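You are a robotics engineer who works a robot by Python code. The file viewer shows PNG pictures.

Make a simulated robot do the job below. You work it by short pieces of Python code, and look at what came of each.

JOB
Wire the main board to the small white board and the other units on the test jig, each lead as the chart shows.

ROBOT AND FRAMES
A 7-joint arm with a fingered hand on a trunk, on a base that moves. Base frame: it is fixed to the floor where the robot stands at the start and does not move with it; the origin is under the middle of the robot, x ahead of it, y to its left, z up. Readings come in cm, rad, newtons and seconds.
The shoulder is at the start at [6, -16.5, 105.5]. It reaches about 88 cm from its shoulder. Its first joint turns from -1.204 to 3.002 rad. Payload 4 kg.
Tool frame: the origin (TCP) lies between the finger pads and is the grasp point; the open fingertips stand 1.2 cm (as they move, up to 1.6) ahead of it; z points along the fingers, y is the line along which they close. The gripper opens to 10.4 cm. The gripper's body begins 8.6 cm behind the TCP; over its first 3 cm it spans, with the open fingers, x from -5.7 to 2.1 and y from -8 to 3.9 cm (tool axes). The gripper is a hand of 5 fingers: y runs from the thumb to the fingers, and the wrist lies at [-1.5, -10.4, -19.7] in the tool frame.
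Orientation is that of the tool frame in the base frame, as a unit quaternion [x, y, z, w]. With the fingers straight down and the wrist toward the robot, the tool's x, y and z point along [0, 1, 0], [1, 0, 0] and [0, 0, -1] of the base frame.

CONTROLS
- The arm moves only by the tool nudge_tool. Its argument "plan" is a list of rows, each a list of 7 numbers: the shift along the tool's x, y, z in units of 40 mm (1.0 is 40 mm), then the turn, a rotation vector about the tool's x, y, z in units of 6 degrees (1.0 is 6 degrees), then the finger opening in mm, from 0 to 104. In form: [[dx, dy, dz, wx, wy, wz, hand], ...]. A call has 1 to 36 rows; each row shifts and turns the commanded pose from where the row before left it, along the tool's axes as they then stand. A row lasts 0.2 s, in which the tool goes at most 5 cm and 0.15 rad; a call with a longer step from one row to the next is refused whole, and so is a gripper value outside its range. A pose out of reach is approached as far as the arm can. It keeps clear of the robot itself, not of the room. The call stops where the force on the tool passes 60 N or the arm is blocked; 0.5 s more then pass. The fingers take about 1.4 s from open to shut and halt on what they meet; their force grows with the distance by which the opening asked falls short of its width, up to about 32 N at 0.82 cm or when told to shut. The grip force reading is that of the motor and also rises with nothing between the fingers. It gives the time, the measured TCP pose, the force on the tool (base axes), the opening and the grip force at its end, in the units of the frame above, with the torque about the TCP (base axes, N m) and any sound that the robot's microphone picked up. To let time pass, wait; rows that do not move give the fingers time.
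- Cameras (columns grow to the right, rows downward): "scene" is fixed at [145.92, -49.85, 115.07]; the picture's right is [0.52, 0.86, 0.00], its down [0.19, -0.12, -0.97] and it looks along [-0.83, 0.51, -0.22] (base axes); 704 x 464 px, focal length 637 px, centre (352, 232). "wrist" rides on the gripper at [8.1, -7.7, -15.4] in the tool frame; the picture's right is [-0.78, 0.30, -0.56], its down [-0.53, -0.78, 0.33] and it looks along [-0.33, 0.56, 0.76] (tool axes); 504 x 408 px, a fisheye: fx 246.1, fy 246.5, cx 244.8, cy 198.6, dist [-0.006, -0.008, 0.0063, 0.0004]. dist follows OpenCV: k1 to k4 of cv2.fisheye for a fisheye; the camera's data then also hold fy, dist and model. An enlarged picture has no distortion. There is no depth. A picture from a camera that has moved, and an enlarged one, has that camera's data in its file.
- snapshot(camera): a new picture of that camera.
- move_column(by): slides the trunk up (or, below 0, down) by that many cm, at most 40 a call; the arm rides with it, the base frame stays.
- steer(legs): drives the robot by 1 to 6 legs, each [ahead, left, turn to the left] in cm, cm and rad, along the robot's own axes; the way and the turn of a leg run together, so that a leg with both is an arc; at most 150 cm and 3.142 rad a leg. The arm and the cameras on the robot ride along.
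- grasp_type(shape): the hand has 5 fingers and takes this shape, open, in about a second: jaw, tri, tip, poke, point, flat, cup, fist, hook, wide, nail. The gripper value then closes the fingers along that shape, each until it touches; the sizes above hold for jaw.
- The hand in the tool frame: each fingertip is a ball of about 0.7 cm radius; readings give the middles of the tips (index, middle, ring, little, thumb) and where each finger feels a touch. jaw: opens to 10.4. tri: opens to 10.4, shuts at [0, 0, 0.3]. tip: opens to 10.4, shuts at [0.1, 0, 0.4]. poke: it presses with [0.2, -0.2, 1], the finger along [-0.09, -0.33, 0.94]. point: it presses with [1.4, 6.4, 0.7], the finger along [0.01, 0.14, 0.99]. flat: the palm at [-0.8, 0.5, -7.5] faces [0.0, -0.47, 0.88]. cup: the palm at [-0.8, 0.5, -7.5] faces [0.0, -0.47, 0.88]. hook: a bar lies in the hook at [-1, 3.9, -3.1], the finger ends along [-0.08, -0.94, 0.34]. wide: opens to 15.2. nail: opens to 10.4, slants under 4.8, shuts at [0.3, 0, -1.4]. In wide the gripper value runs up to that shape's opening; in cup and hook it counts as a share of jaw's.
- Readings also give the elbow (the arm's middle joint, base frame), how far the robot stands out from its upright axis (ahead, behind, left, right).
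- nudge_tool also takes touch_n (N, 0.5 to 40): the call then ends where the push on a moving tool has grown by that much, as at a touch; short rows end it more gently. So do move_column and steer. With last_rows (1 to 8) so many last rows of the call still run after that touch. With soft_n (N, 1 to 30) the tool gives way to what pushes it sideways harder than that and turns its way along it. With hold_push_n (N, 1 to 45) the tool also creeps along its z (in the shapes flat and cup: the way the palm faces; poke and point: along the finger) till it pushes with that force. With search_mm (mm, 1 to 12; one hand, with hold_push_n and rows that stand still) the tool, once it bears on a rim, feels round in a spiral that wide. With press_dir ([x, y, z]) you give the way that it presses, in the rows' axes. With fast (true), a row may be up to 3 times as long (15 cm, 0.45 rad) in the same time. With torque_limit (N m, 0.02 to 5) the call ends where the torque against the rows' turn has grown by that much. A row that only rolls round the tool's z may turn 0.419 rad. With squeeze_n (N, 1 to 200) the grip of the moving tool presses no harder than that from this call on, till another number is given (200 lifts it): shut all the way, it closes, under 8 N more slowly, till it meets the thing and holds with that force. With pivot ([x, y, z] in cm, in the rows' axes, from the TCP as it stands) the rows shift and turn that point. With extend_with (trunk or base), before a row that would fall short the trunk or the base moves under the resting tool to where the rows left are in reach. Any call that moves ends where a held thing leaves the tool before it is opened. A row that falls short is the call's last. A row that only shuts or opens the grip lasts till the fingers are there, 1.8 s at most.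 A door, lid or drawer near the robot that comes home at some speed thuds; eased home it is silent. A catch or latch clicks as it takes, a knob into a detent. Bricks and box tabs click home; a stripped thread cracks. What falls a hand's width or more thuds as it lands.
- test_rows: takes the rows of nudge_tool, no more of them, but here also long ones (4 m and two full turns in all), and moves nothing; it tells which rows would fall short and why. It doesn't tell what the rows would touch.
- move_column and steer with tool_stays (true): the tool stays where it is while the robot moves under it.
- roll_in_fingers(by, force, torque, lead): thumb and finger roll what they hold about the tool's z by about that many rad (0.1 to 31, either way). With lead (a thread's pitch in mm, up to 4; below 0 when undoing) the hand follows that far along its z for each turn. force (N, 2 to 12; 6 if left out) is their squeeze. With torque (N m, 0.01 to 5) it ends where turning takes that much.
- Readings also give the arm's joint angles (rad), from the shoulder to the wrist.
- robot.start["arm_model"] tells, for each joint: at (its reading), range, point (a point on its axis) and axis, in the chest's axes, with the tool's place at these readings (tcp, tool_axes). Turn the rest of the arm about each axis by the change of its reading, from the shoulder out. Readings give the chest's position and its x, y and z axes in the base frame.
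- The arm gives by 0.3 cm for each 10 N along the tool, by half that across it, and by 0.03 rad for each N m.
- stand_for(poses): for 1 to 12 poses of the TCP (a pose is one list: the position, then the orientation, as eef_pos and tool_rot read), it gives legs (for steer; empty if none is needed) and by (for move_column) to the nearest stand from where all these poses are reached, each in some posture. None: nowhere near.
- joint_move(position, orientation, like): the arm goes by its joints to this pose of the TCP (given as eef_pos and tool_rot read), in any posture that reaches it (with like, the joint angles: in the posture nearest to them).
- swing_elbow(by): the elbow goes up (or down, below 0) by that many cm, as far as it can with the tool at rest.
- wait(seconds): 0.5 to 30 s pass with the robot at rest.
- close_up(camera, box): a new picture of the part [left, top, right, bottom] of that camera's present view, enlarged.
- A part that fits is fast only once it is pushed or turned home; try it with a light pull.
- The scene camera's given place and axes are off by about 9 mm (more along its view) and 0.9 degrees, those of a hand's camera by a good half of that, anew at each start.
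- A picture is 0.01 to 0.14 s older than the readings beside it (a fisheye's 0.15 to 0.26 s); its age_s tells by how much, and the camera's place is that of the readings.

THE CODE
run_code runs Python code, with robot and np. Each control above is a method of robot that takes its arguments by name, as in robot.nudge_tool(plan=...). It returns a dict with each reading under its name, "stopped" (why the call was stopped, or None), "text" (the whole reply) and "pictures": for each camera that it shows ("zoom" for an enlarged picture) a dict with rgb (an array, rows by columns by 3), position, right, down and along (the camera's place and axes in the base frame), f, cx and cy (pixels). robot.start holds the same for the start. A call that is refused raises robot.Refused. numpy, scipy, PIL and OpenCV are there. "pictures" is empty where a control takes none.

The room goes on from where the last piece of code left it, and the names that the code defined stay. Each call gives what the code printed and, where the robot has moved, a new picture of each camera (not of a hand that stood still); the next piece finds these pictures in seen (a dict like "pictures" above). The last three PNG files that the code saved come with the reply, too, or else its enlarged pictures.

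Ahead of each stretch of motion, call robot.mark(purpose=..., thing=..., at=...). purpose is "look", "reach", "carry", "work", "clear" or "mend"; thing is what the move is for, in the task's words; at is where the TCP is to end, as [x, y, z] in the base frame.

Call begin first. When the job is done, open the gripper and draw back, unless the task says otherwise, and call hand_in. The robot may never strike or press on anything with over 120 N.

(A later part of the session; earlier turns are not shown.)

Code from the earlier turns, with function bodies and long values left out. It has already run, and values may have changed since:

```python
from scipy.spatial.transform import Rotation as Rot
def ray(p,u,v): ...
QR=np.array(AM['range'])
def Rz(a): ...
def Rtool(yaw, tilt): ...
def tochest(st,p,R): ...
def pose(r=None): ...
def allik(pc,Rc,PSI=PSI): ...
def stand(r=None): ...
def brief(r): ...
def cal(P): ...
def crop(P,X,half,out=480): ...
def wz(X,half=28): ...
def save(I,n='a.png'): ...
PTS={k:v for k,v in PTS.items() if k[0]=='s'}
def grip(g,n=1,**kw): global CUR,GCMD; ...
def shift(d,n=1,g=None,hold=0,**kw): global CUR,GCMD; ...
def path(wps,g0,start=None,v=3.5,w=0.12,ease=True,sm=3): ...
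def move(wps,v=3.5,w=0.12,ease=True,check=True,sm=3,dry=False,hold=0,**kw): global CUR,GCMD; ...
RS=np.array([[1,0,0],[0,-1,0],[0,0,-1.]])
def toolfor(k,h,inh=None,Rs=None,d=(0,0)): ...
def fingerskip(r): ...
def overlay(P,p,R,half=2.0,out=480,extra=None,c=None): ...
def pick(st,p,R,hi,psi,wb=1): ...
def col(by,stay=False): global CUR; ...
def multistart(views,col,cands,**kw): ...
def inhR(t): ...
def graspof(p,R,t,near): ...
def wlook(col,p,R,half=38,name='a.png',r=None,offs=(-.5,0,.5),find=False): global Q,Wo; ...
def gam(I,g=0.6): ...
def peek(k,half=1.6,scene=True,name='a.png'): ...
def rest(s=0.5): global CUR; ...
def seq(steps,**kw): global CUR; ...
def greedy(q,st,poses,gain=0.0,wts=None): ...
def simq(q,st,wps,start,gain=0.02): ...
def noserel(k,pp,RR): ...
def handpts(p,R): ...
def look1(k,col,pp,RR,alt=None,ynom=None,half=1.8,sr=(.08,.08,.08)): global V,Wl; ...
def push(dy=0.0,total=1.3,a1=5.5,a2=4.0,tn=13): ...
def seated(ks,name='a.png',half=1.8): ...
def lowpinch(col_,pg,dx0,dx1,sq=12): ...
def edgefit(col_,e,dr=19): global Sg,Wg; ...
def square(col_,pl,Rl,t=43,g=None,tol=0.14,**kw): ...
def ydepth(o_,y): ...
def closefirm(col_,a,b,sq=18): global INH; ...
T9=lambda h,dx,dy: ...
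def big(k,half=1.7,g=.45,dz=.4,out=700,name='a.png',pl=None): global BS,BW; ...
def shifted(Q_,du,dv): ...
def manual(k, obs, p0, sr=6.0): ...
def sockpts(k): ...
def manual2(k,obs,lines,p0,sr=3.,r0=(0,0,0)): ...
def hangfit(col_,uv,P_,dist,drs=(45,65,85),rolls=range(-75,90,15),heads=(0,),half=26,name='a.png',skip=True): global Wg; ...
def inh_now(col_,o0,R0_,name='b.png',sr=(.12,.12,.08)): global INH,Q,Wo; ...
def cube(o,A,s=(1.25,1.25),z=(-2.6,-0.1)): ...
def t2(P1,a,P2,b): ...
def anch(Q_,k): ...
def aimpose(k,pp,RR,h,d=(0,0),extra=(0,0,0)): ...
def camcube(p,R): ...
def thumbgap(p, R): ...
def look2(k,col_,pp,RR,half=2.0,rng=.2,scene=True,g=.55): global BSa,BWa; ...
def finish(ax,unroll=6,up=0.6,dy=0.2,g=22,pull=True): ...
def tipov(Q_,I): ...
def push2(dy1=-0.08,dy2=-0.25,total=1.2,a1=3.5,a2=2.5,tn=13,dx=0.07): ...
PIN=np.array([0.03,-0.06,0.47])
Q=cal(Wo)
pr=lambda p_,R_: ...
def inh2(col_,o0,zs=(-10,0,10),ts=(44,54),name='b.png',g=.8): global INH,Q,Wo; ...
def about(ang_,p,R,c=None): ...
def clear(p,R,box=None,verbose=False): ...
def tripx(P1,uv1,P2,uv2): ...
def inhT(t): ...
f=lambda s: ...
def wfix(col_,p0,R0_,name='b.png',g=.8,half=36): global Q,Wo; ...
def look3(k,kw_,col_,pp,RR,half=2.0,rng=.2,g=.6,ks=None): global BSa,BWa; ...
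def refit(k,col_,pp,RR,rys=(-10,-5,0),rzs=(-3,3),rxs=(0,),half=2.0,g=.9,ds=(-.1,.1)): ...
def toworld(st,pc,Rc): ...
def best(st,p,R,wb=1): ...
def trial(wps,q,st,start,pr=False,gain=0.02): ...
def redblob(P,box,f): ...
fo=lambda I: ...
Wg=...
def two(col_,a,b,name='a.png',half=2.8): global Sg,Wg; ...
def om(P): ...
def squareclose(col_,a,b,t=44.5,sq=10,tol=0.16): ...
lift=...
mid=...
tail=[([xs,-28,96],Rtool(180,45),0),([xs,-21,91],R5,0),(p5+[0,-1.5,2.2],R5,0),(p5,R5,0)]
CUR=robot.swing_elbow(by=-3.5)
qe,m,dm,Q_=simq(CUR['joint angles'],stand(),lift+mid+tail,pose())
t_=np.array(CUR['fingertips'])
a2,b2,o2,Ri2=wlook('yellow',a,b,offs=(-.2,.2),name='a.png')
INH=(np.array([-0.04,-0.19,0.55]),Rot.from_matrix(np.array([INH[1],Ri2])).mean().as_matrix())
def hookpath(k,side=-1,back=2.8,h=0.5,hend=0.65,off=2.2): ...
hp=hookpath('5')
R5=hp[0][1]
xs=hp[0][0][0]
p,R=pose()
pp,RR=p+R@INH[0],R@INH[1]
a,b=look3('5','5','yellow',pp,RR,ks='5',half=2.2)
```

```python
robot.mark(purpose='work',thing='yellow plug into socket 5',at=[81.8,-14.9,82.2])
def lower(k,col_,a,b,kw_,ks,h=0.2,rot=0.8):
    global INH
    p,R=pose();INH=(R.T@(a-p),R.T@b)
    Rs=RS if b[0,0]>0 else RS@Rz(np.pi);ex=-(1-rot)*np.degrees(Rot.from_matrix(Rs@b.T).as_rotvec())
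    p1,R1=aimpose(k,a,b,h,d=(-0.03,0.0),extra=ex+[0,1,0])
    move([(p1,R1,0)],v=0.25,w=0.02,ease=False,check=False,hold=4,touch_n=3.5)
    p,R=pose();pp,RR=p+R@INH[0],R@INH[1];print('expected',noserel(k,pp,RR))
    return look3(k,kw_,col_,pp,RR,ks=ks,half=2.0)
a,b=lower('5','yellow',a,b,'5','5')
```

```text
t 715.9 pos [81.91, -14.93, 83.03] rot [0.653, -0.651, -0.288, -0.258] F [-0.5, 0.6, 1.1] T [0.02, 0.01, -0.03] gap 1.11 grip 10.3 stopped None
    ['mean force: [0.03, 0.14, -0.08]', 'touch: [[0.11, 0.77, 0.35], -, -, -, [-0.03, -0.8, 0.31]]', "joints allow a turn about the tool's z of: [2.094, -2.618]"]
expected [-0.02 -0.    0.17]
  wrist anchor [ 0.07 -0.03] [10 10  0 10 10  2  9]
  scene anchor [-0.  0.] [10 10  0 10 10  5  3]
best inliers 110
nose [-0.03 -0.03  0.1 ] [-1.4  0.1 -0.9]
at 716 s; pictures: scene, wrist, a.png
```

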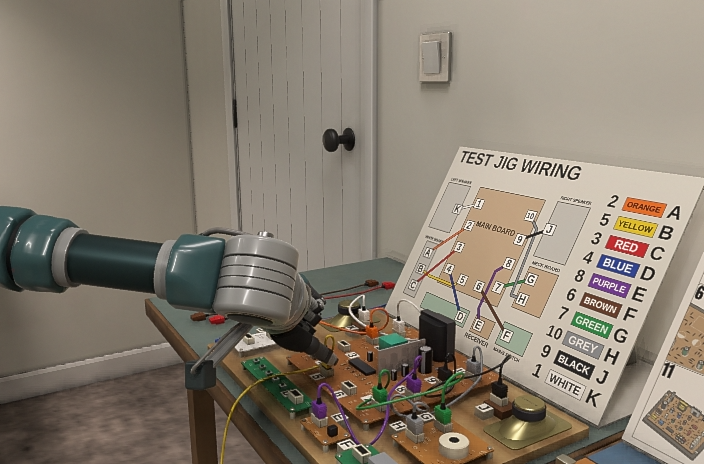

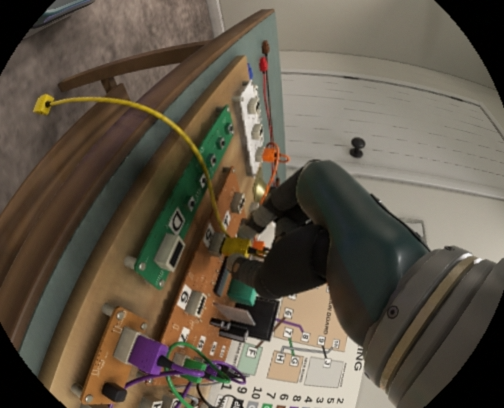

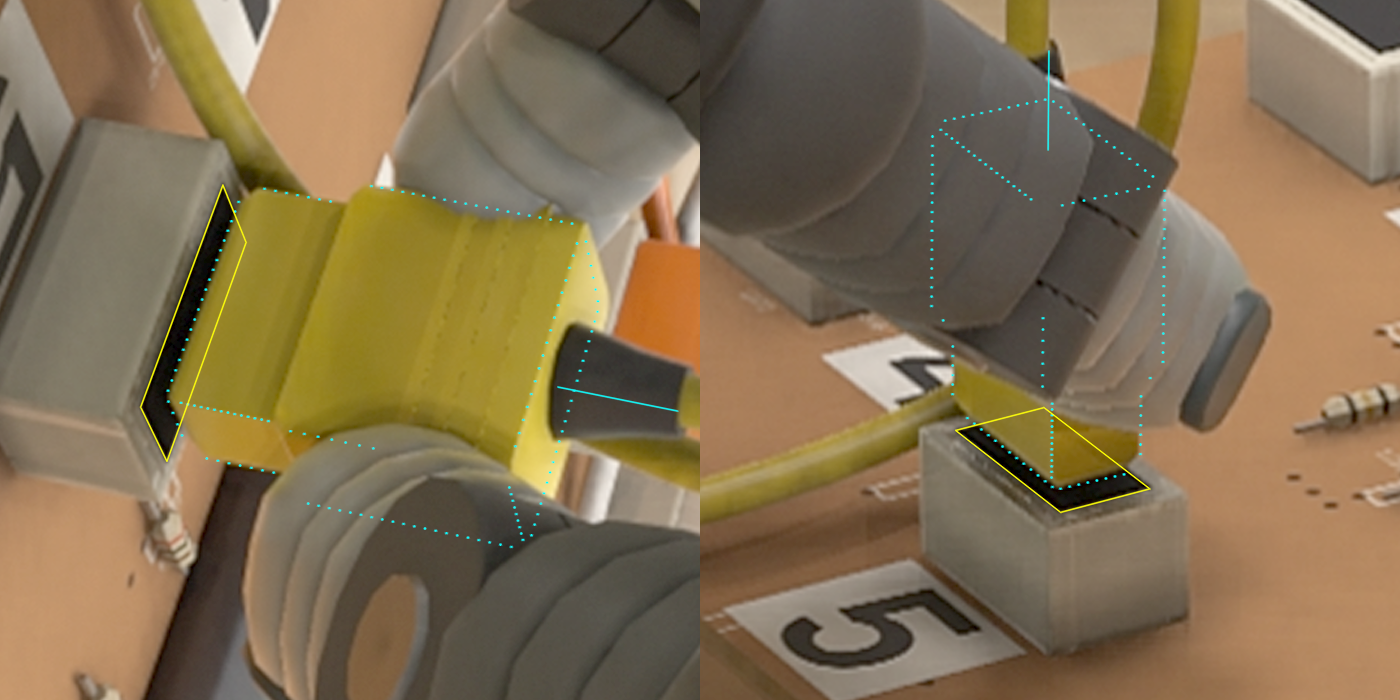

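```python
def enter(k,a,b,dxy=(0,0),w=None):
    global INH
    p,R=pose();INH=(R.T@(a-p),R.T@b)
    seq([([dxy[0],dxy[1],-0.1],w,1),([0,0,-0.5],None,5),([0,0,0],None,2)],touch_n=3.5)
    if CUR['stopped']:rest()
    p,R=pose();pp,RR=p+R@INH[0],R@INH[1];print(noserel(k,pp,RR),CUR['fingertips'][0],CUR['fingertips'][4],camcube(p,R).min(0))
    peek(k,half=1.8);return pp,RR
pp,RR=enter('5',a,b,dxy=(0.01,0.0))
```

```text
t 717.8 pos [81.85, -14.98, 82.7] rot [0.653, -0.651, -0.288, -0.258] F [-0.3, -0.3, 1.3] T [0.01, 0.03, -0.03] gap 1.14 grip 9.8 stopped stopped in row 7: the force on the tool changed by as much as was asked; the commanded pose now lies on the row's line, as far along as the tool got
    ['touch: [[0.02, 0.8, 0.38], -, -, -, [-0.06, -0.75, 0.25]]', "joints allow a turn about the tool's z of: [2.094, -2.618]", "stopped in row 7: the force on the tool changed by as much as was asked; the commanded pose now lies on the row's line, as far along as the tool got"]
t 718.3 pos [81.85, -14.97, 82.7] rot [0.653, -0.651, -0.288, -0.258] F [-0.4, -0.9, 1.6] T [0.03, -0.03, 0.0] gap 1.14 grip 10.1 stopped None
    ['mean force: [0.23, -0.96, 1.35]', 'touch: [[-0.03, 0.78, 0.43], -, -, -, [-0.04, -0.81, 0.35]]']
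[-0.09 -0.07 -0.23] [0.09, 1.22, 0.42] [-0.13, -1.26, 0.23] [ 88.85 -34.08  86.2 ]
at 718 s; pictures: scene, wrist, a.png
```

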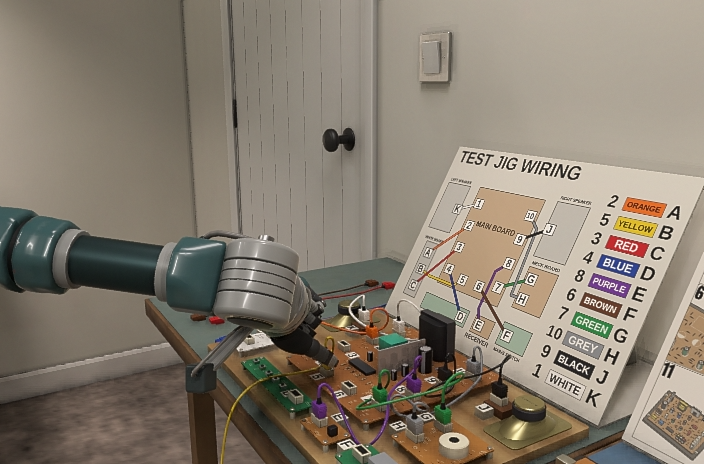

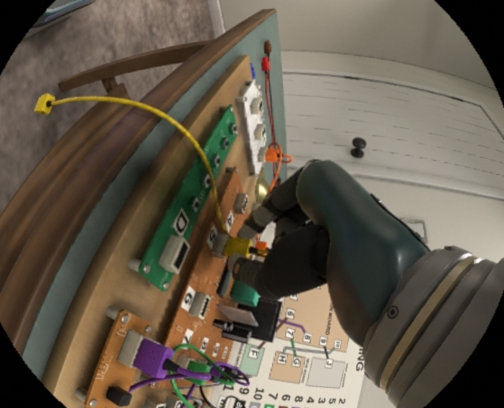

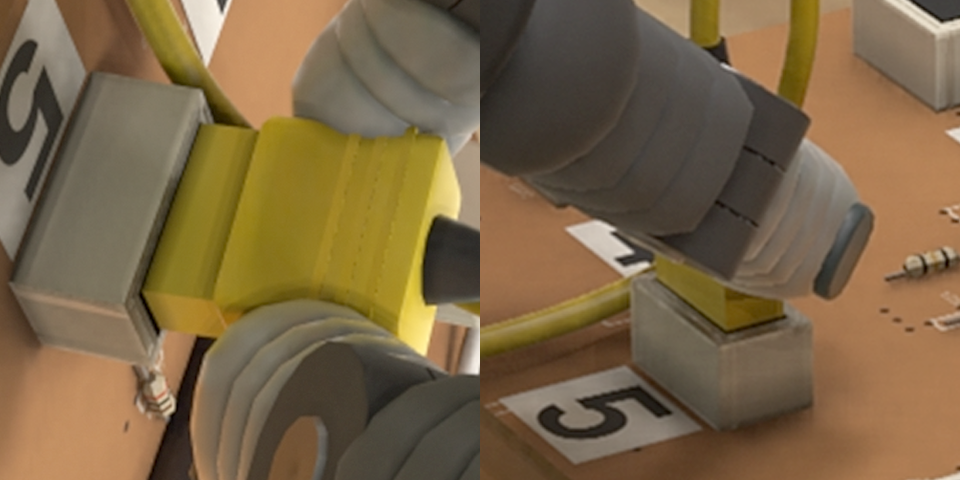

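```python
grip(0,squeeze_n=12)
ax=push2(dy1=-0.07,dy2=-0.22,total=1.2,a1=4,a2=2)
heard=lambda:[l for l in CUR['text'].split('\n') if 'heard' in l]
print(heard())
peek('5',half=1.8)
```

```text
t 718.9 pos [81.84, -14.98, 82.74] rot [0.653, -0.651, -0.288, -0.258] F [0.1, -0.3, 1.7] T [0.0, -0.02, -0.03] gap 0.91 grip 12.1 stopped None
    ['mean force: [0.04, -0.6, 1.37]', 'touch: [[-0.05, 0.79, 0.42], -, -, -, [-0.14, -0.81, 0.32]]', "joints allow a turn about the tool's z of: [2.094, -2.618]"]
t 721.4 pos [81.92, -15.11, 81.96] rot [-0.622, 0.676, 0.315, 0.238] F [-0.9, 2.0, 10.4] T [0.03, 0.02, 0.02] gap 0.9 grip 11.5 stopped None
    ['mean force: [-0.94, 1.91, 10.31]', 'touch: [[-0.01, 0.85, 0.42], -, -, -, [-0.15, -0.79, 0.26]]', "joints allow a turn about the tool's z of: [2.094, -2.618]", 'heard: snap']
tips [-0.08  1.22  0.55] [-0.17 -1.36  0.18]
['heard: snap']
at 722 s; pictures: scene, wrist, a.png
```

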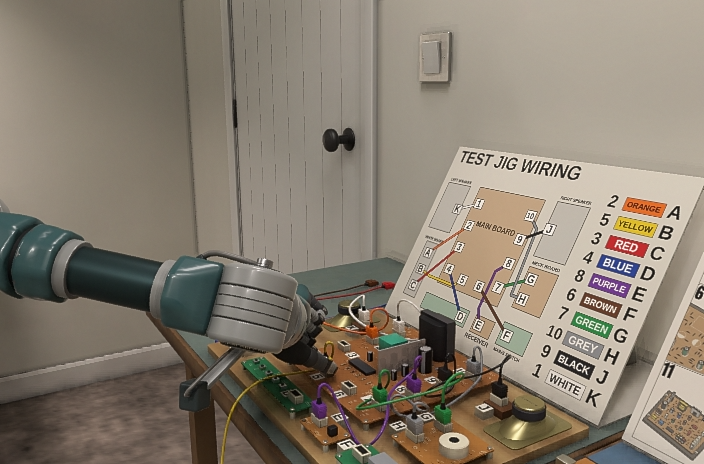

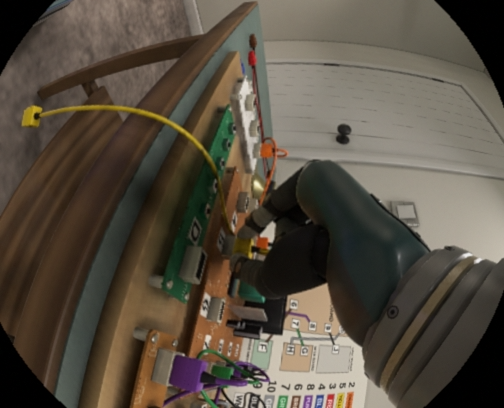

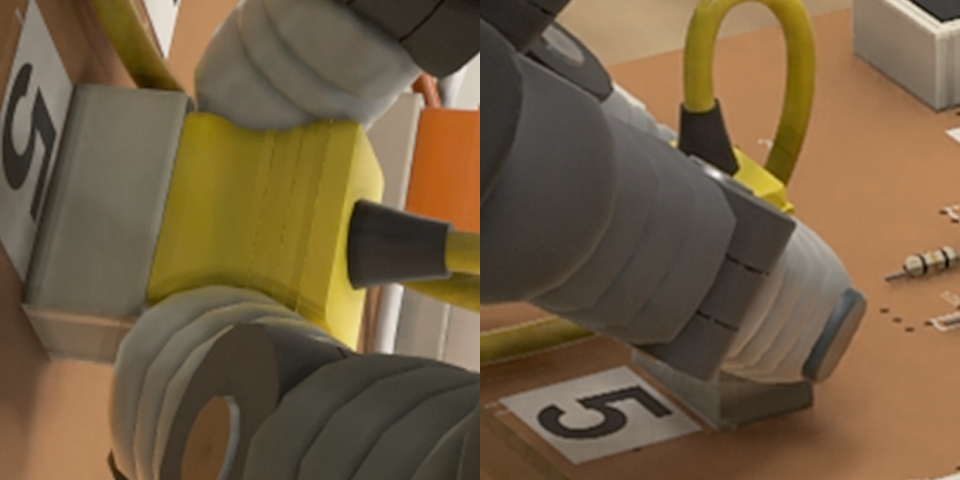

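```python
finish(ax,unroll=5,up=0.65,dy=0.2,g=20)
W_=robot.snapshot(camera='wrist')['pictures']['wrist']
fy=lambda I:(I[...,0]>120)&(I[...,1]>0.7*I[...,0])&(I[...,2]<0.4*I[...,1])
uw=redblob(W_,(0,60,110,160),fy);print(uw)
o,d=ray(cal(W_),*uw);dist=(65.5-o[2])/d[2];print(o+d*dist,dist)
a,b=hangfit('yellow',uw,W_,dist,drs=(82,90),rolls=range(-90,90,15),half=22)
print(b.T.round(2),'x heading',np.degrees(np.arctan2(b[1,0],b[0,0])));W1=Wg
```

```text
t 723.1 pos [81.93, -14.96, 82.15] rot [-0.647, 0.657, 0.293, 0.254] F [0.6, 1.1, 1.6] T [0.0, 0.01, 0.03] gap 0.92 grip 12.1 stopped None
    ['mean force: [0.39, 1.3, 2.56]', 'touch: [[0.12, 0.86, 0.34], -, -, -, [0.11, -0.75, 0.26]]', "joints allow a turn about the tool's z of: [2.094, -2.618]"]
t 724.2 pos [81.97, -14.99, 82.14] rot [-0.647, 0.657, 0.293, 0.254] F [1.8, 2.1, -1.3] T [0.03, -0.06, -0.01] gap 0.93 grip 11.7 stopped None
    ['mean force: [1.31, 1.83, -0.41]', 'touch: [[0.15, 0.7, 0.32], -, -, -, [0.1, -0.91, 0.3]]', "joints allow a turn about the tool's z of: [2.094, -2.618]"]
pull [1.31, 1.83, -0.41]
t 725.7 pos [81.99, -15.04, 82.17] rot [-0.647, 0.657, 0.293, 0.253] F [1.3, -0.4, -0.5] T [-0.03, -0.01, 0.02] gap 1.85 grip 0.2 stopped None
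    ['mean force: [0.4, 0.24, -0.02]', "joints allow a turn about the tool's z of: [2.094, -2.618]"]
(np.float64(41.25), np.float64(106.625))
[ 79.87 -28.46  65.5 ] 24.263684953055613
best inliers 97
best inliers 101
[ 79.95 -28.38  66.08] droop 83.3 head 39.3 roll -5.7 nose dir [-0.04 -0.11 -0.99]
[[ 0.77  0.63 -0.1 ]
 [ 0.64 -0.77  0.06]
 [-0.04 -0.11 -0.99]] x heading 39.31398683043674
at 726 s; pictures: scene, wrist, a.png
```

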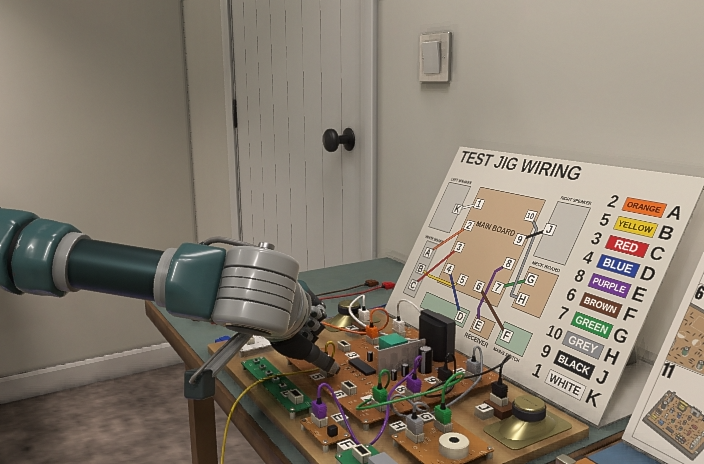

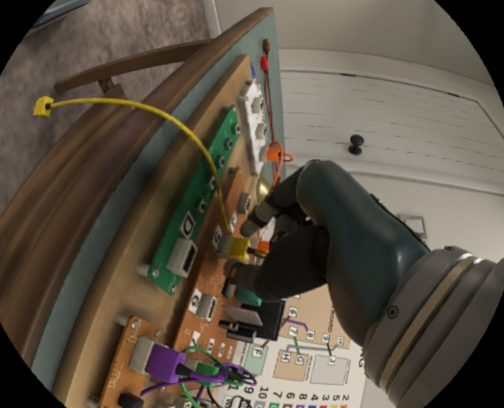

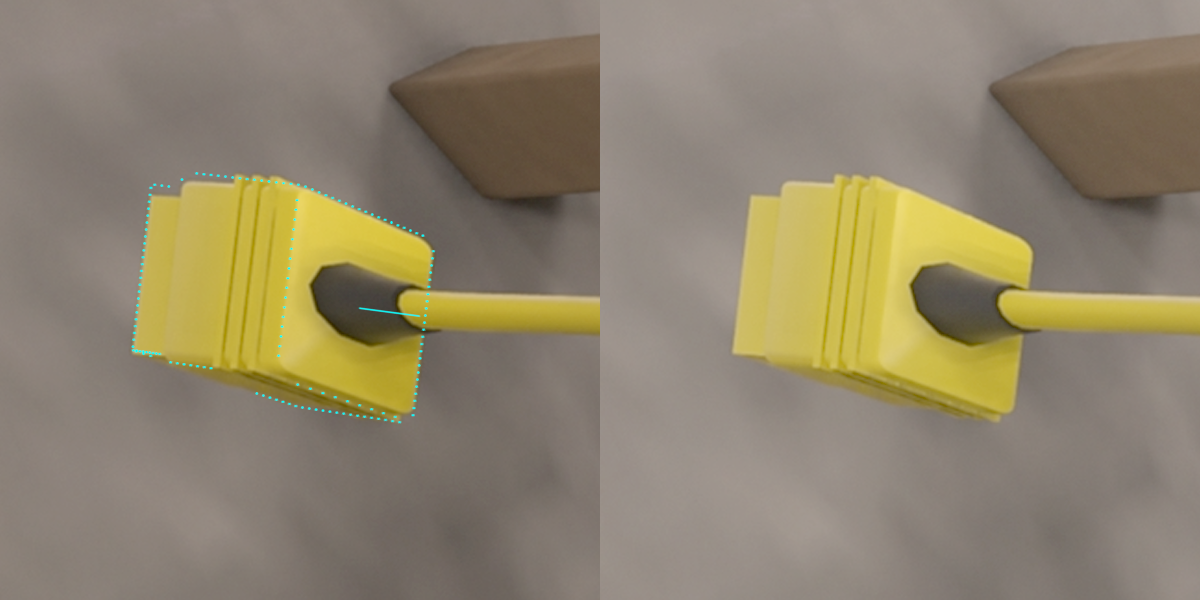

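```python
pl=np.array([79.92,-28.42,65.8]);gp,gR,Rl=graspof(pl,b,50,Rtool(220,45));print(gp,clear(gp,gR),clear(*graspof(pl,b,53,Rtool(220,45))[:2]))
def leadpath(x0,y0,k1,k2,zh):
    W=[];Rp=Rtool(180,-37);xs=PTS['s'+k1][0]-2.3
    W+=[([x0+8,-18,92],Rtool(180,-10),0),([x0,y0,79.3],Rp,0),([x0,-27.3,78],Rtool(182,-25),0),([x0,-23,90],Rtool(180,-20),0),([x0,-15,100],Rtool(180,-12),0),([x0,-6.5,106],Rtool(180,-5),0),([x0,-3,112.5],Rtool(180,6),0)]
    W+=[([x0+(xs-x0)*.25,-14,114],Rtool(180,15),0),([x0+(xs-x0)*.62,-28,113],Rtool(180,28),0),([xs-1,-33.5,108],Rtool(180,40),0),([xs,-33.5,100],Rtool(180,45),0),([xs,-21,91],Rtool(180,45),0)]
    W+=[(*toolfor(k1,-.6,inh=(PIN,inhR(45))),0),([xs+5,-33,85],Rtool(200,50),0),([xs+.4,-28.5,zh],Rtool(219,45),0),([xs,-31,90],Rtool(195,48),0),(*toolfor(k2,-.6,inh=(PIN,inhR(50))),0)]
    return W
def run(q,st,W,start):
    ps=path(W,0,start=start);ok=all(allik(*tochest(st,x[0],x[1]),PSI=np.radians([40.])) is not None for x in ps)
    Q_=greedy(q,st,ps,0.02);m=np.minimum(Q_-QR[:,0],QR[:,1]-Q_);j=m.min(0).argmin()
    return Q_[-1],'%s m%.2f(j%d) st%.2f q6min%.2f q2max%.2f'%('ok ' if ok else 'FAR',m.min(),j+1,np.abs(np.diff(Q_,axis=0)).max(),Q_[:,5].min(),Q_[:,1].max())
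WY=[(gp,gR,0),([79,-31,88],Rtool(195,48),0),(*toolfor('B',-.6,inh=(PIN,inhR(50))),0)]
WR=leadpath(52.6,-18,'3','C',70.5);WB=leadpath(50,-20,'6','F',66);WL=leadpath(60,-20,'4','D',67)
s0=(np.array([84.,-33,86]),Rtool(195,50))
for st in [(34.1,-61.2,90.2,115),(34.1,-61.2,90.2,110),(40,-61.2,90.2,116),(44,-63,90.2,120),(44,-63,90.2,114),(48,-64,90.2,118)]:
    q0=pick(st,*s0,False,45)[0];out=[];start=s0
    for W in (WY,WR,WB,WL):
        q0,t=run(q0,st,W,start);out.append(t);start=(np.array(W[-1][0],float),W[-1][1]);
        try:q0=pick(st,*start,False,40)[0]
        except Exception:pass
    print(st);[print('    ',t) for t in out]
```

```text
[ 80.1  -28.68  66.15] [(np.float64(1.08), 'neck'), (np.float64(1.25), 'wrist'), (np.float64(3.54), 'litlow')] [(np.float64(1.52), 'neck'), (np.float64(1.72), 'wrist'), (np.float64(3.73), 'litlow')]
(34.1, -61.2, 90.2, 115)
     ok  m0.09(j6) st0.20 q6min1.06 q2max0.87
     ok  m0.13(j6) st0.23 q6min0.38 q2max2.32
     ok  m0.17(j6) st0.22 q6min1.01 q2max2.20
     ok  m0.08(j6) st0.23 q6min0.71 q2max2.32
(34.1, -61.2, 90.2, 110)
     ok  m0.08(j6) st0.17 q6min1.04 q2max0.92
     ok  m0.12(j6) st0.19 q6min0.42 q2max2.28
     ok  m0.16(j6) st0.19 q6min1.08 q2max2.17
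     ok  m0.02(j6) st0.22 q6min0.79 q2max2.28
(40, -61.2, 90.2, 116)
     ok  m0.17(j6) st0.17 q6min1.03 q2max0.76
     ok  m0.18(j6) st0.27 q6min0.18 q2max2.35
     ok  m0.18(j6) st0.24 q6min0.83 q2max2.28
     ok  m0.17(j6) st0.25 q6min0.53 q2max2.35
(44, -63, 90.2, 120)
     ok  m0.25(j6) st0.19 q6min1.00 q2max0.68
     ok  m0.07(j4) st0.38 q6min0.10 q2max2.27
     ok  m0.19(j6) st0.33 q6min0.67 q2max2.26
     ok  m0.07(j4) st0.29 q6min0.35 q2max2.27
(44, -63, 90.2, 114)
     ok  m0.24(j6) st0.16 q6min0.99 q2max0.74
     ok  m0.08(j4) st0.28 q6min0.06 q2max2.28
     ok  m0.18(j6) st0.23 q6min0.74 q2max2.26
     ok  m0.09(j4) st0.25 q6min0.44 q2max2.28
(48, -64, 90.2, 118)
     ok  m0.31(j6) st0.17 q6min0.99 q2max0.66
     ok  m-0.02(j4) st0.35 q6min-0.08 q2max2.22
     ok  m0.19(j6) st0.32 q6min0.57 q2max2.25
     ok  m-0.02(j4) st0.30 q6min0.28 q2max2.22
at 726 s; pictures: none, as the robot has not moved
```

```python
gp,gR,Rl=graspof(pl,b,54,Rtool(220,45));print(gp,clear(gp,gR))
for zc in (127.7,122,118,114):
    row=[]
    for x in (34.1,38,42,46,50):
        r=best((x,-61.2,90.2,zc),gp,gR);row.append('%5.2f/%3d q4=%.2f'%(r[0],r[1],r[2][3]) if r else '  --   ')
    print(zc,row)
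for st in [(34.1,-61.2,90.2,127.7),(34.1,-61.2,90.2,117),(42,-61.2,90.2,127.7),(42,-64,90.2,127.7),(42,-64,90.2,122),(42,-66,90.2,122),(46,-66,90.2,122)]:
    print(st)
    for W in (WR,WB,WL):
        s_=(np.array(W[2][0],float),W[2][1]);o=[]
        for ps_ in (25,35):
            q0=pick(st,*s_,False,ps_)[0];o.append(run(q0,st,W[3:13],s_)[1])
        print('     ',o)
```

```text
[ 80.12 -28.7   66.13] [(np.float64(1.66), 'neck'), (np.float64(1.89), 'wrist'), (np.float64(3.8), 'litlow')]
127.7 ['  --   ', '  --   ', '  --   ', ' 0.48/100 q4=0.51', ' 0.73/130 q4=0.76']
122 ['  --   ', ' 0.31/130 q4=0.34', ' 0.57/140 q4=0.73', ' 0.73/140 q4=0.94', ' 0.86/140 q4=1.10']
118 [' 0.22/150 q4=0.28', ' 0.49/150 q4=0.72', ' 0.65/140 q4=0.96', ' 0.79/140 q4=1.13', ' 0.90/130 q4=1.27']
114 [' 0.37/150 q4=0.67', ' 0.54/140 q4=0.93', ' 0.69/140 q4=1.13', ' 0.81/130 q4=1.28', ' 0.89/119 q4=1.42']
(34.1, -61.2, 90.2, 127.7)
      ['ok  m-0.04(j6) st0.24 q6min1.37 q2max1.01', 'ok  m0.08(j6) st0.30 q6min1.35 q2max1.14']
      ['ok  m0.00(j6) st0.24 q6min1.49 q2max1.05', 'ok  m0.04(j6) st0.31 q6min1.48 q2max1.17']
      ['ok  m-0.14(j6) st0.22 q6min1.41 q2max0.99', 'ok  m-0.03(j6) st0.28 q6min1.39 q2max1.10']
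(34.1, -61.2, 90.2, 117)
      ['ok  m-0.15(j6) st0.31 q6min1.49 q2max1.24', 'ok  m-0.12(j6) st0.50 q6min1.47 q2max1.38']
      ['ok  m-0.22(j6) st0.36 q6min1.59 q2max1.27', 'ok  m-0.19(j6) st0.54 q6min1.58 q2max1.41']
      ['ok  m-0.26(j6) st0.34 q6min1.54 q2max1.23', 'ok  m-0.13(j6) st0.45 q6min1.52 q2max1.38']
(42, -61.2, 90.2, 127.7)
      ['ok  m0.06(j4) st0.28 q6min1.28 q2max1.04', 'ok  m0.06(j4) st0.34 q6min1.26 q2max1.20']
      ['ok  m0.10(j6) st0.29 q6min1.41 q2max1.07', 'ok  m0.14(j6) st0.40 q6min1.39 q2max1.24']
      ['ok  m-0.03(j6) st0.25 q6min1.32 q2max0.99', 'ok  m0.08(j6) st0.30 q6min1.30 q2max1.12']
(42, -64, 90.2, 127.7)
      ['ok  m0.09(j6) st0.28 q6min1.23 q2max1.05', 'ok  m0.12(j4) st0.41 q6min1.20 q2max1.20']
      ['ok  m0.13(j6) st0.28 q6min1.37 q2max1.12', 'ok  m0.23(j6) st0.44 q6min1.31 q2max1.32']
      ['ok  m-0.01(j6) st0.24 q6min1.27 q2max1.01', 'ok  m0.09(j6) st0.32 q6min1.24 q2max1.14']
(42, -64, 90.2, 122)
      ['ok  m0.03(j6) st0.30 q6min1.31 q2max1.15', 'ok  m0.13(j4) st0.47 q6min1.28 q2max1.33']
      ['ok  m0.04(j6) st0.34 q6min1.43 q2max1.20', 'ok  m0.08(j6) st0.50 q6min1.36 q2max1.41']
      ['ok  m-0.08(j6) st0.29 q6min1.35 q2max1.11', 'ok  m0.03(j6) st0.35 q6min1.32 q2max1.27']
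(42, -66, 90.2, 122)
      ['ok  m0.03(j6) st0.34 q6min1.26 q2max1.17', 'ok  m0.14(j6) st0.50 q6min1.24 q2max1.37']
      ['ok  m0.07(j6) st0.35 q6min1.40 q2max1.21', 'ok  m0.14(j6) st0.49 q6min1.38 q2max1.33']
      ['ok  m-0.07(j6) st0.31 q6min1.30 q2max1.11', 'ok  m0.04(j6) st0.44 q6min1.27 q2max1.28']
(46, -66, 90.2, 122)
      ['ok  m0.06(j4) st0.36 q6min1.21 q2max1.18', 'ok  m0.06(j4) st0.97 q6min1.13 q2max1.26']
      ['ok  m0.13(j6) st0.36 q6min1.35 q2max1.26', 'ok  m0.22(j6) st0.43 q6min0.60 q2max2.18']
      ['ok  m-0.01(j6) st0.30 q6min1.24 q2max1.13', 'ok  m0.07(j4) st0.48 q6min1.20 q2max1.30']
at 726 s; pictures: none, as the robot has not moved
```

```python
robot.mark(purpose='reach',thing='yellow lead, second plug',at=[float(x) for x in gp])
p,R=pose()
move([(p-R[:,2]*2.2+[0,0,1.3],R,24),([82.5,-24,88.5],Rtool(186,49),28),([84,-34,86],Rtool(200,52),30)],v=2.6,sm=3)
CUR=robot.steer(legs=[[-2.0,-10.0,0.0]],tool_stays=True);brief(CUR);print(stand(),CUR['joint angles'])
col(-8)
pre=gp-gR[:,2]*3.5
wps=[(gp+[3.5,-5.2,6],gR,30),(pre,gR,30)]
trial(wps+[(gp,gR,30)],CUR['joint angles'],stand(),pose());print(min(clear(x[0],x[1])[0] for x in path(wps,20,v=1)));move(wps,dry=True)
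W_=robot.snapshot(camera='wrist')['pictures']['wrist']
Wg=cal(wz(pl,30))
a,b=multistart([W1,Wg],'yellow',[(pl+[dx,dy,dz],Rl) for dx in(-.2,.2) for dy in(-.2,.2) for dz in (-.4,.4)],sp=(1,1,1),sr=(.15,.15,.15),skip=fingerskip(CUR))
print(a,b.T.round(2),'x heading',np.degrees(np.arctan2(b[1,0],b[0,0])))
save(np.hstack([gam(overlay(V_,a,b,2.6,500),.7) for V_ in(W1,Wg)]))
```

```text
t 728.9 pos [83.83, -34.07, 85.94] rot [0.737, -0.514, -0.358, -0.253] F [0.7, -0.1, 0.0] T [0.0, 0.03, 0.02] gap 2.61 grip 0.0 stopped None
    ["joints allow a turn about the tool's z of: [3.142, -5.236]"]
t 731.6 pos [83.97, -34.05, 86.14] rot [0.737, -0.514, -0.358, -0.254] F [0.5, 0.0, 0.7] T [0.01, 0.01, 0.01] gap 2.61 grip 0.1 stopped None
(44.47, -63.5, np.float64(90.21199341680531), 127.64) [-0.572, 0.607, 0.695, 1.587, -1.295, 1.593, 0.307]
t 733.1 pos [84.03, -34.1, 78.07] rot [0.737, -0.514, -0.358, -0.254] F [0.2, 0.4, -0.2] T [-0.01, -0.02, -0.02] gap 2.61 grip 0.1 stopped None
   q [-0.574, 0.607, 0.695, 1.588, -1.293, 1.593, 0.307] elbow [81.07, -70.93, 95.93] chest [44.38, -63.43, 119.8]
[-0.02  0.71  0.07  0.91 -1.36  1.71 -0.07] margin 0.24 step 0.13 minq6 1.61
(np.float64(3.61), 'neck')
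ok 7
best inliers 137
[ 80.12 -28.45  66.43] [[ 0.76  0.64 -0.14]
 [ 0.65 -0.76  0.05]
 [-0.07 -0.13 -0.99]] x heading 40.23150243718557
at 733 s; pictures: scene, wrist, a.png
```

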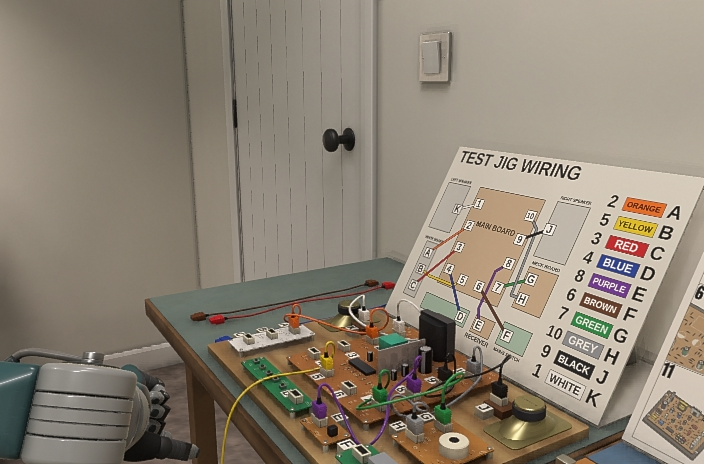

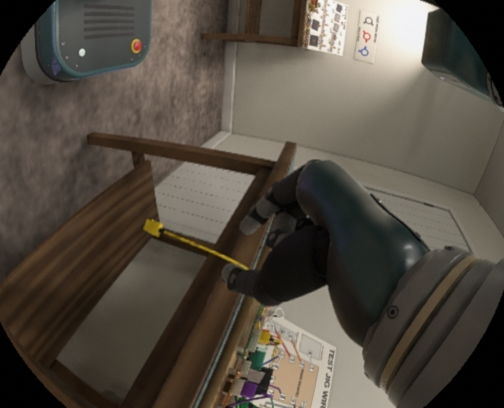

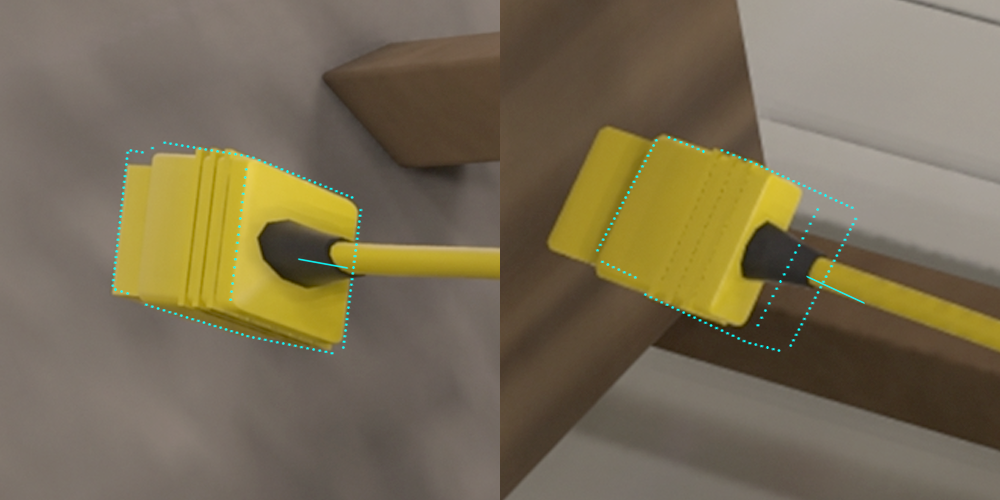

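```python
a,b=multistart([W1,Wg],'yellow',[(np.array([79.85,-28.35,65.6])+[dx,dy,dz],b) for dx in(-.15,.15) for dy in(-.15,.15) for dz in (-.15,.1)],sp=(.3,.3,.3),sr=(.15,.15,.15),rngs=(.2,.12,.07),skip=fingerskip(CUR))
print(a,b.T.round(2),'x heading',np.degrees(np.arctan2(b[1,0],b[0,0])))
save(np.hstack([gam(overlay(V_,a,b,2.6,500),.7) for V_ in(W1,Wg)]),'b.png');W2=Wg
pl=a.copy();gp,gR,Rl=graspof(pl,b,54,Rtool(220,45));print(gp,clear(gp,gR))
if abs(pl[2]-65.6)<0.4:
    move([(gp+[3.5,-5.2,6],gR,30),(gp-gR[:,2]*3.0,gR,30)],v=2.0,sm=3,hold=3);print(CUR['joint angles'])
    W3=cal(wz(pl,32))
    a,b=multistart([W2,W3],'yellow',[(pl+[dx,dy,dz],Rl) for dx in(-.15,.15) for dy in(-.15,.15) for dz in (-.15,.15)],sp=(.4,.4,.4),sr=(.15,.15,.15),rngs=(.25,.12,.07),skip=fingerskip(CUR))
    print(a,b.T.round(2),'x heading',np.degrees(np.arctan2(b[1,0],b[0,0])))
    save(np.hstack([gam(overlay(V_,a,b,2.6,500),.7) for V_ in(W2,W3)]))
```

```text
best inliers 129
[ 79.75 -28.29  65.63] [[ 0.77  0.63 -0.06]
 [ 0.63 -0.77  0.08]
 [-0.   -0.1  -1.  ]] x heading 39.09004894932979
[ 79.93 -28.58  65.96] [(np.float64(1.68), 'neck'), (np.float64(2.03), 'wrist'), (np.float64(3.87), 'litlow')]
t 735.9 pos [81.51, -30.19, 67.65] rot [0.812, -0.403, -0.393, -0.152] F [0.1, -0.1, 0.9] T [0.01, 0.0, 0.05] gap 2.61 grip 0.1 stopped None
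    ['mean force: [0.21, -0.01, 0.13]', "joints allow a turn about the tool's z of: [6.283, -5.236]"]
[-0.136, 0.735, 0.175, 1.038, -1.374, 1.721, -0.033]
best inliers 170
[ 79.8  -28.18  65.56] [[ 0.77  0.63 -0.06]
 [ 0.63 -0.76  0.13]
 [ 0.04 -0.14 -0.99]] x heading 39.25746678157712
at 736 s; pictures: scene, wrist, b.png, a.png
```

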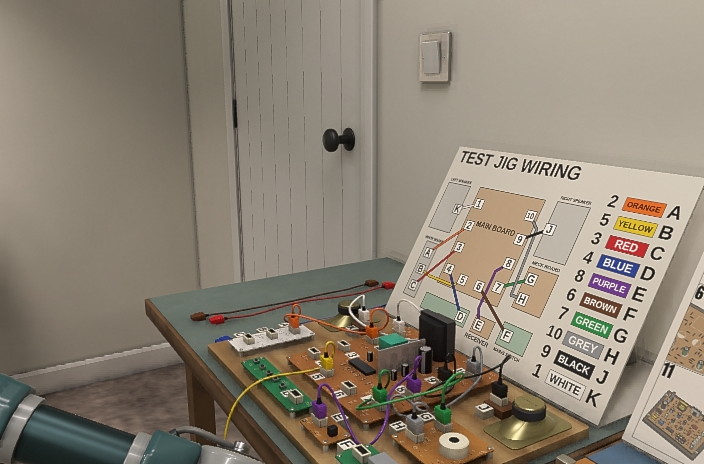

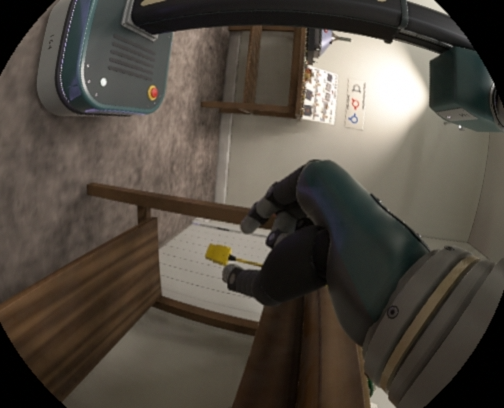

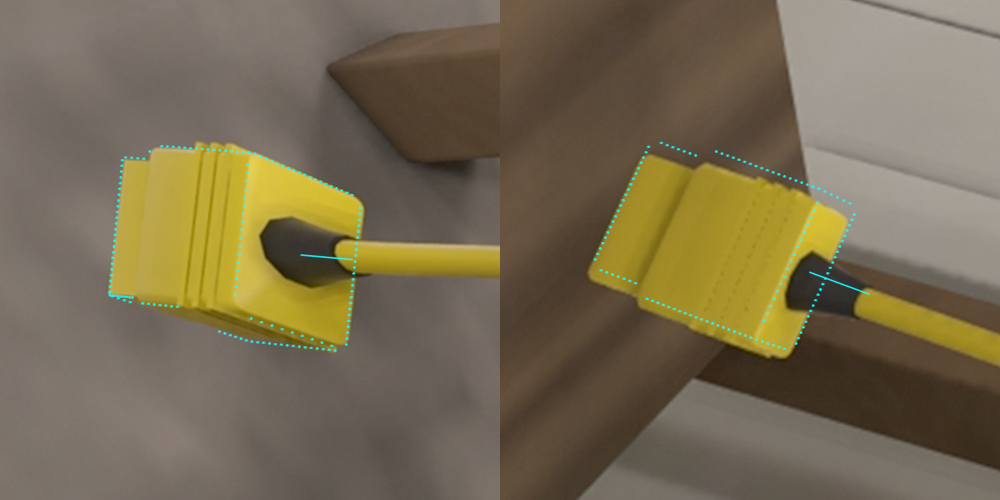

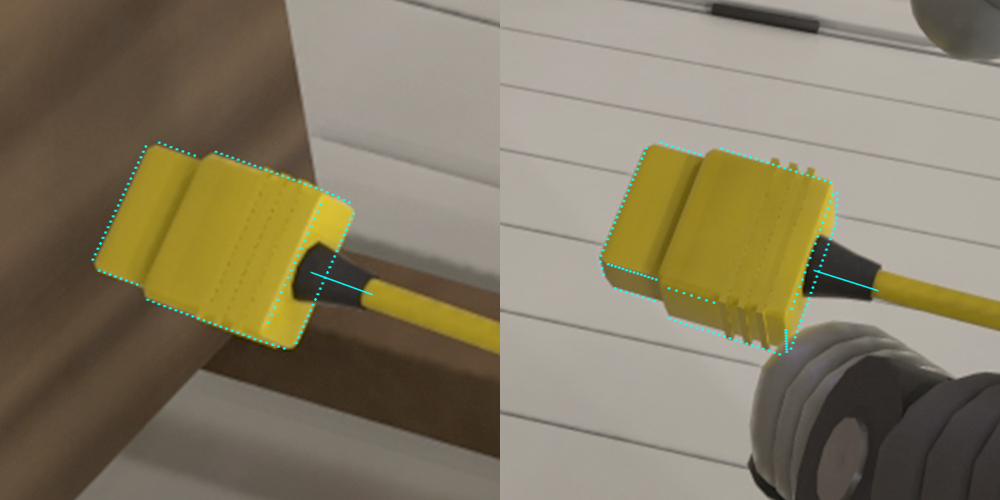

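```python
pl=a.copy();gp,gR,Rl=graspof(pl,b,54,pose()[1]);print(gp,clear(gp,gR))
move([(gp-gR[:,2]*1.2,gR,28),(gp,gR,26)],v=0.6,w=0.05,ease=False,hold=4,check=False,touch_n=3)
a,b,o_,Ri_=wfix('yellow',pl,Rl);print('err',Ri_.T@(o_-PIN))
a2,b2,o2,Ri2=wlook('yellow',pl,Rl,offs=(-.3,0,.3),name='a.png');print('err',Ri2.T@(o2-PIN))
print(CUR['fingertips'][0],CUR['fingertips'][4])
```

```text
[ 79.97 -28.45  65.91] [(np.float64(1.1), 'neck'), (np.float64(1.45), 'wrist'), (np.float64(3.65), 'litlow')]
t 738.1 pos [79.96, -28.61, 66.06] rot [0.826, -0.403, -0.366, -0.147] F [-0.2, 0.5, 0.0] T [0.01, -0.02, 0.03] gap 2.39 grip 0.1 stopped None
    ['mean force: [-0.18, 0.37, 0.21]', "joints allow a turn about the tool's z of: [6.283, -2.443]"]
best inliers 66
[ 79.82 -28.17  65.49] in tool [ 0.09 -0.25  0.65] axes [[-0.16, -0.97, 0.18], [0.51, -0.23, -0.83], [0.84, -0.04, 0.54]]
err [ 0.21 -0.07  0.16]
best inliers 107
[ 79.31 -27.92  65.33] droop 83.4 head 40.0 roll -2.5 in tool [-0.14 -0.02  1.14] axes x [-0.01 -1.    0.  ] z [ 0.79 -0.01  0.61]
err [-0.04 -0.64  0.27]
[-0.02, 2.1, 0.47] [-0.03, -2.09, 0.33]
at 738 s; pictures: scene, wrist, b.png, a.png
```

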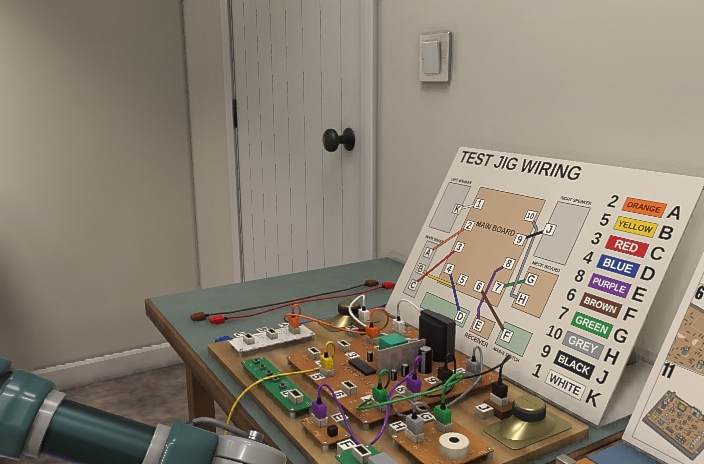

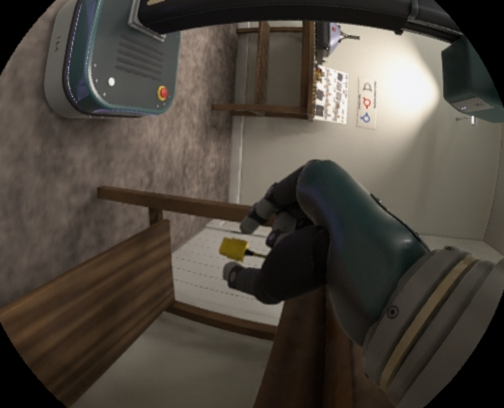

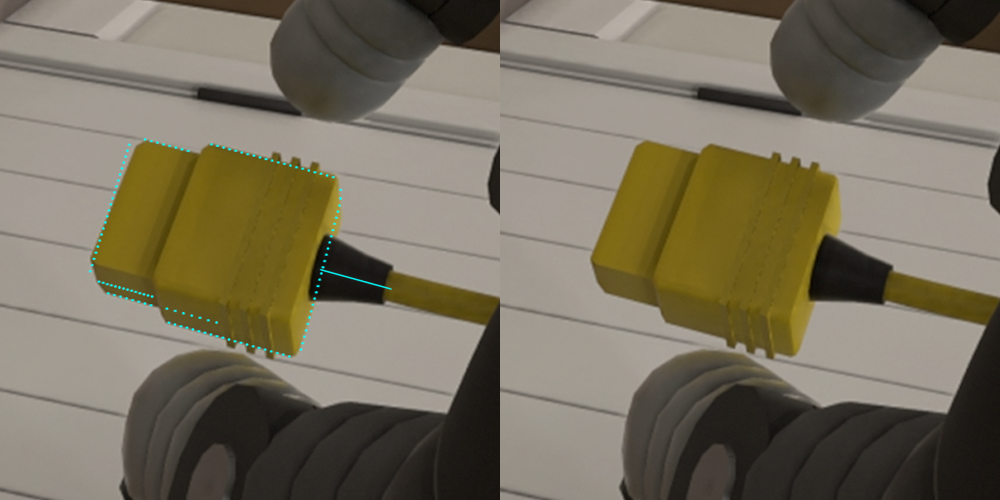

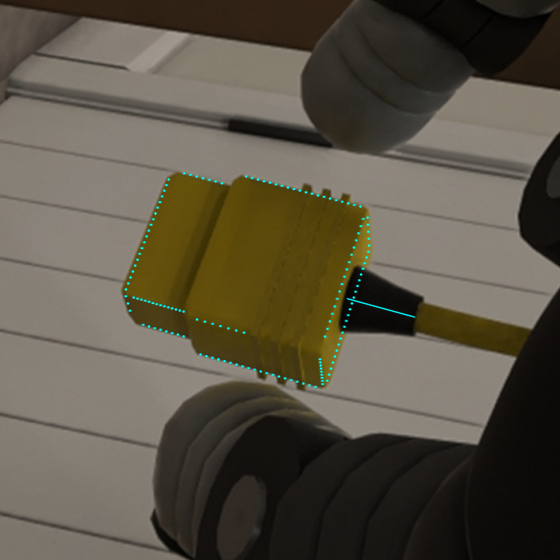

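```python
p,R=pose();shift(R@np.array([-0.04,-0.08,0.33]),n=2,hold=3,touch_n=3)
a,b=closefirm('yellow',(a+a2)/2,b2,sq=10)
t_=np.array(CUR['fingertips']);print('pinch in plug frame',INH[1].T@(t_[0]-INH[0]),INH[1].T@(t_[4]-INH[0]))
save(gam(crop(Q,a,2.2,500)['rgb'],.5),'b.png')
```

```text
t 739.2 pos [79.73, -28.46, 65.88] rot [0.826, -0.403, -0.366, -0.147] F [0.4, 0.4, -1.1] T [0.01, 0.01, -0.01] gap 2.39 grip 0.1 stopped None
    ['mean force: [0.18, 0.35, -0.14]', "joints allow a turn about the tool's z of: [6.283, -2.443]"]
t 740.5 pos [79.74, -28.47, 65.87] rot [0.826, -0.403, -0.366, -0.147] F [-0.2, -0.3, -0.5] T [-0.01, -0.01, -0.03] gap 1.01 grip 7.4 stopped None
    ['mean force: [0.24, 0.14, 0.05]', 'touch: [[0.14, 0.76, 0.39], -, -, -, [0.06, -0.97, 0.21]]', "joints allow a turn about the tool's z of: [6.283, -2.443]"]
t 741.4 pos [79.74, -28.47, 65.87] rot [0.826, -0.403, -0.366, -0.147] F [-1.1, 0.4, -0.6] T [0.03, 0.0, -0.03] gap 1.01 grip 10.0 stopped None
    ['mean force: [-0.01, -0.16, 0.03]', 'touch: [[0.12, 0.66, 0.39], -, -, -, [0.05, -0.93, 0.28]]', "joints allow a turn about the tool's z of: [6.283, -2.443]"]
tips [0.13 1.08 0.5 ] [ 0.02 -1.34  0.31]
best inliers 43
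[ 79.12 -27.67  65.26] droop 80.8 head 37.2 roll -1.1 in tool [-0.14  0.16  1.  ] axes x [ 0.   -1.   -0.05] z [ 0.82 -0.03  0.57]
pinch in plug frame [-0.89  0.6  -0.09] [ 1.53  0.59 -0.22]
at 741 s; pictures: scene, wrist, a.png, b.png
```

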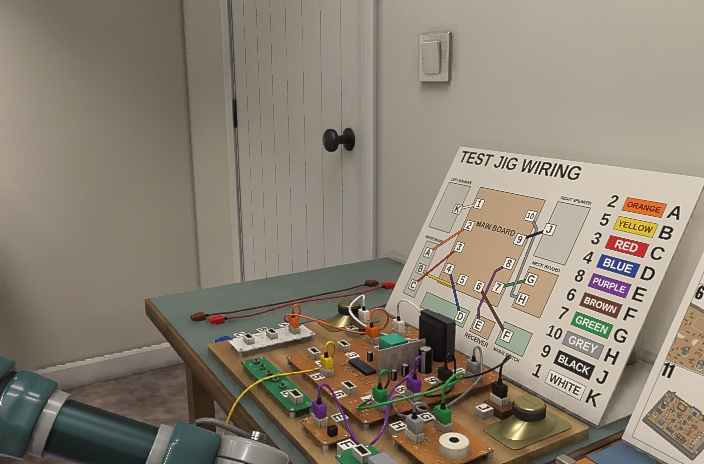

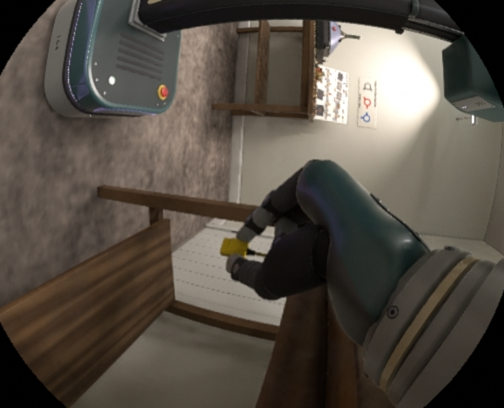

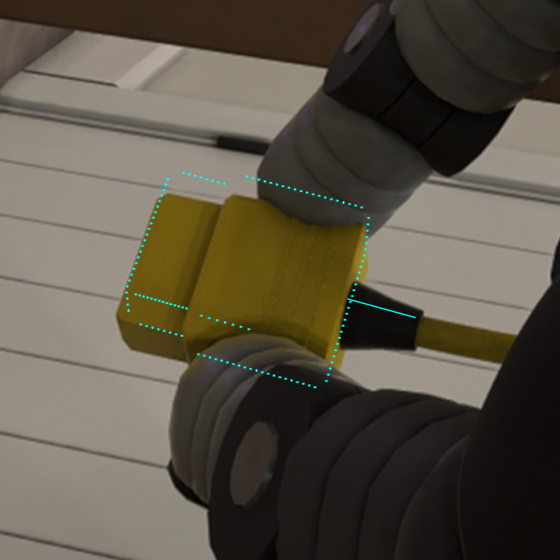

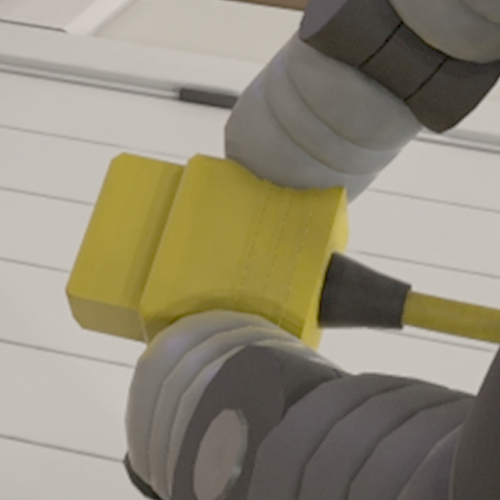

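```python
a,b=inh2('yellow',np.array([-0.1,-0.13,0.75]),zs=(-5,0,5),ts=(50,55),g=.5)
t_=np.array(CUR['fingertips']);print('pinch in plug frame',INH[1].T@(t_[0]-INH[0]),INH[1].T@(t_[4]-INH[0]))
```

```text
best inliers 68
in hand [-0.14 -0.1   0.98] axis [ 0.84 -0.04  0.55] x [-0.02 -1.   -0.04] tips [0.13 1.08 0.5 ] [ 0.02 -1.34  0.31]
pinch in plug frame [-1.16  0.57 -0.08] [ 1.26  0.62 -0.18]
at 741 s; pictures: b.png
```

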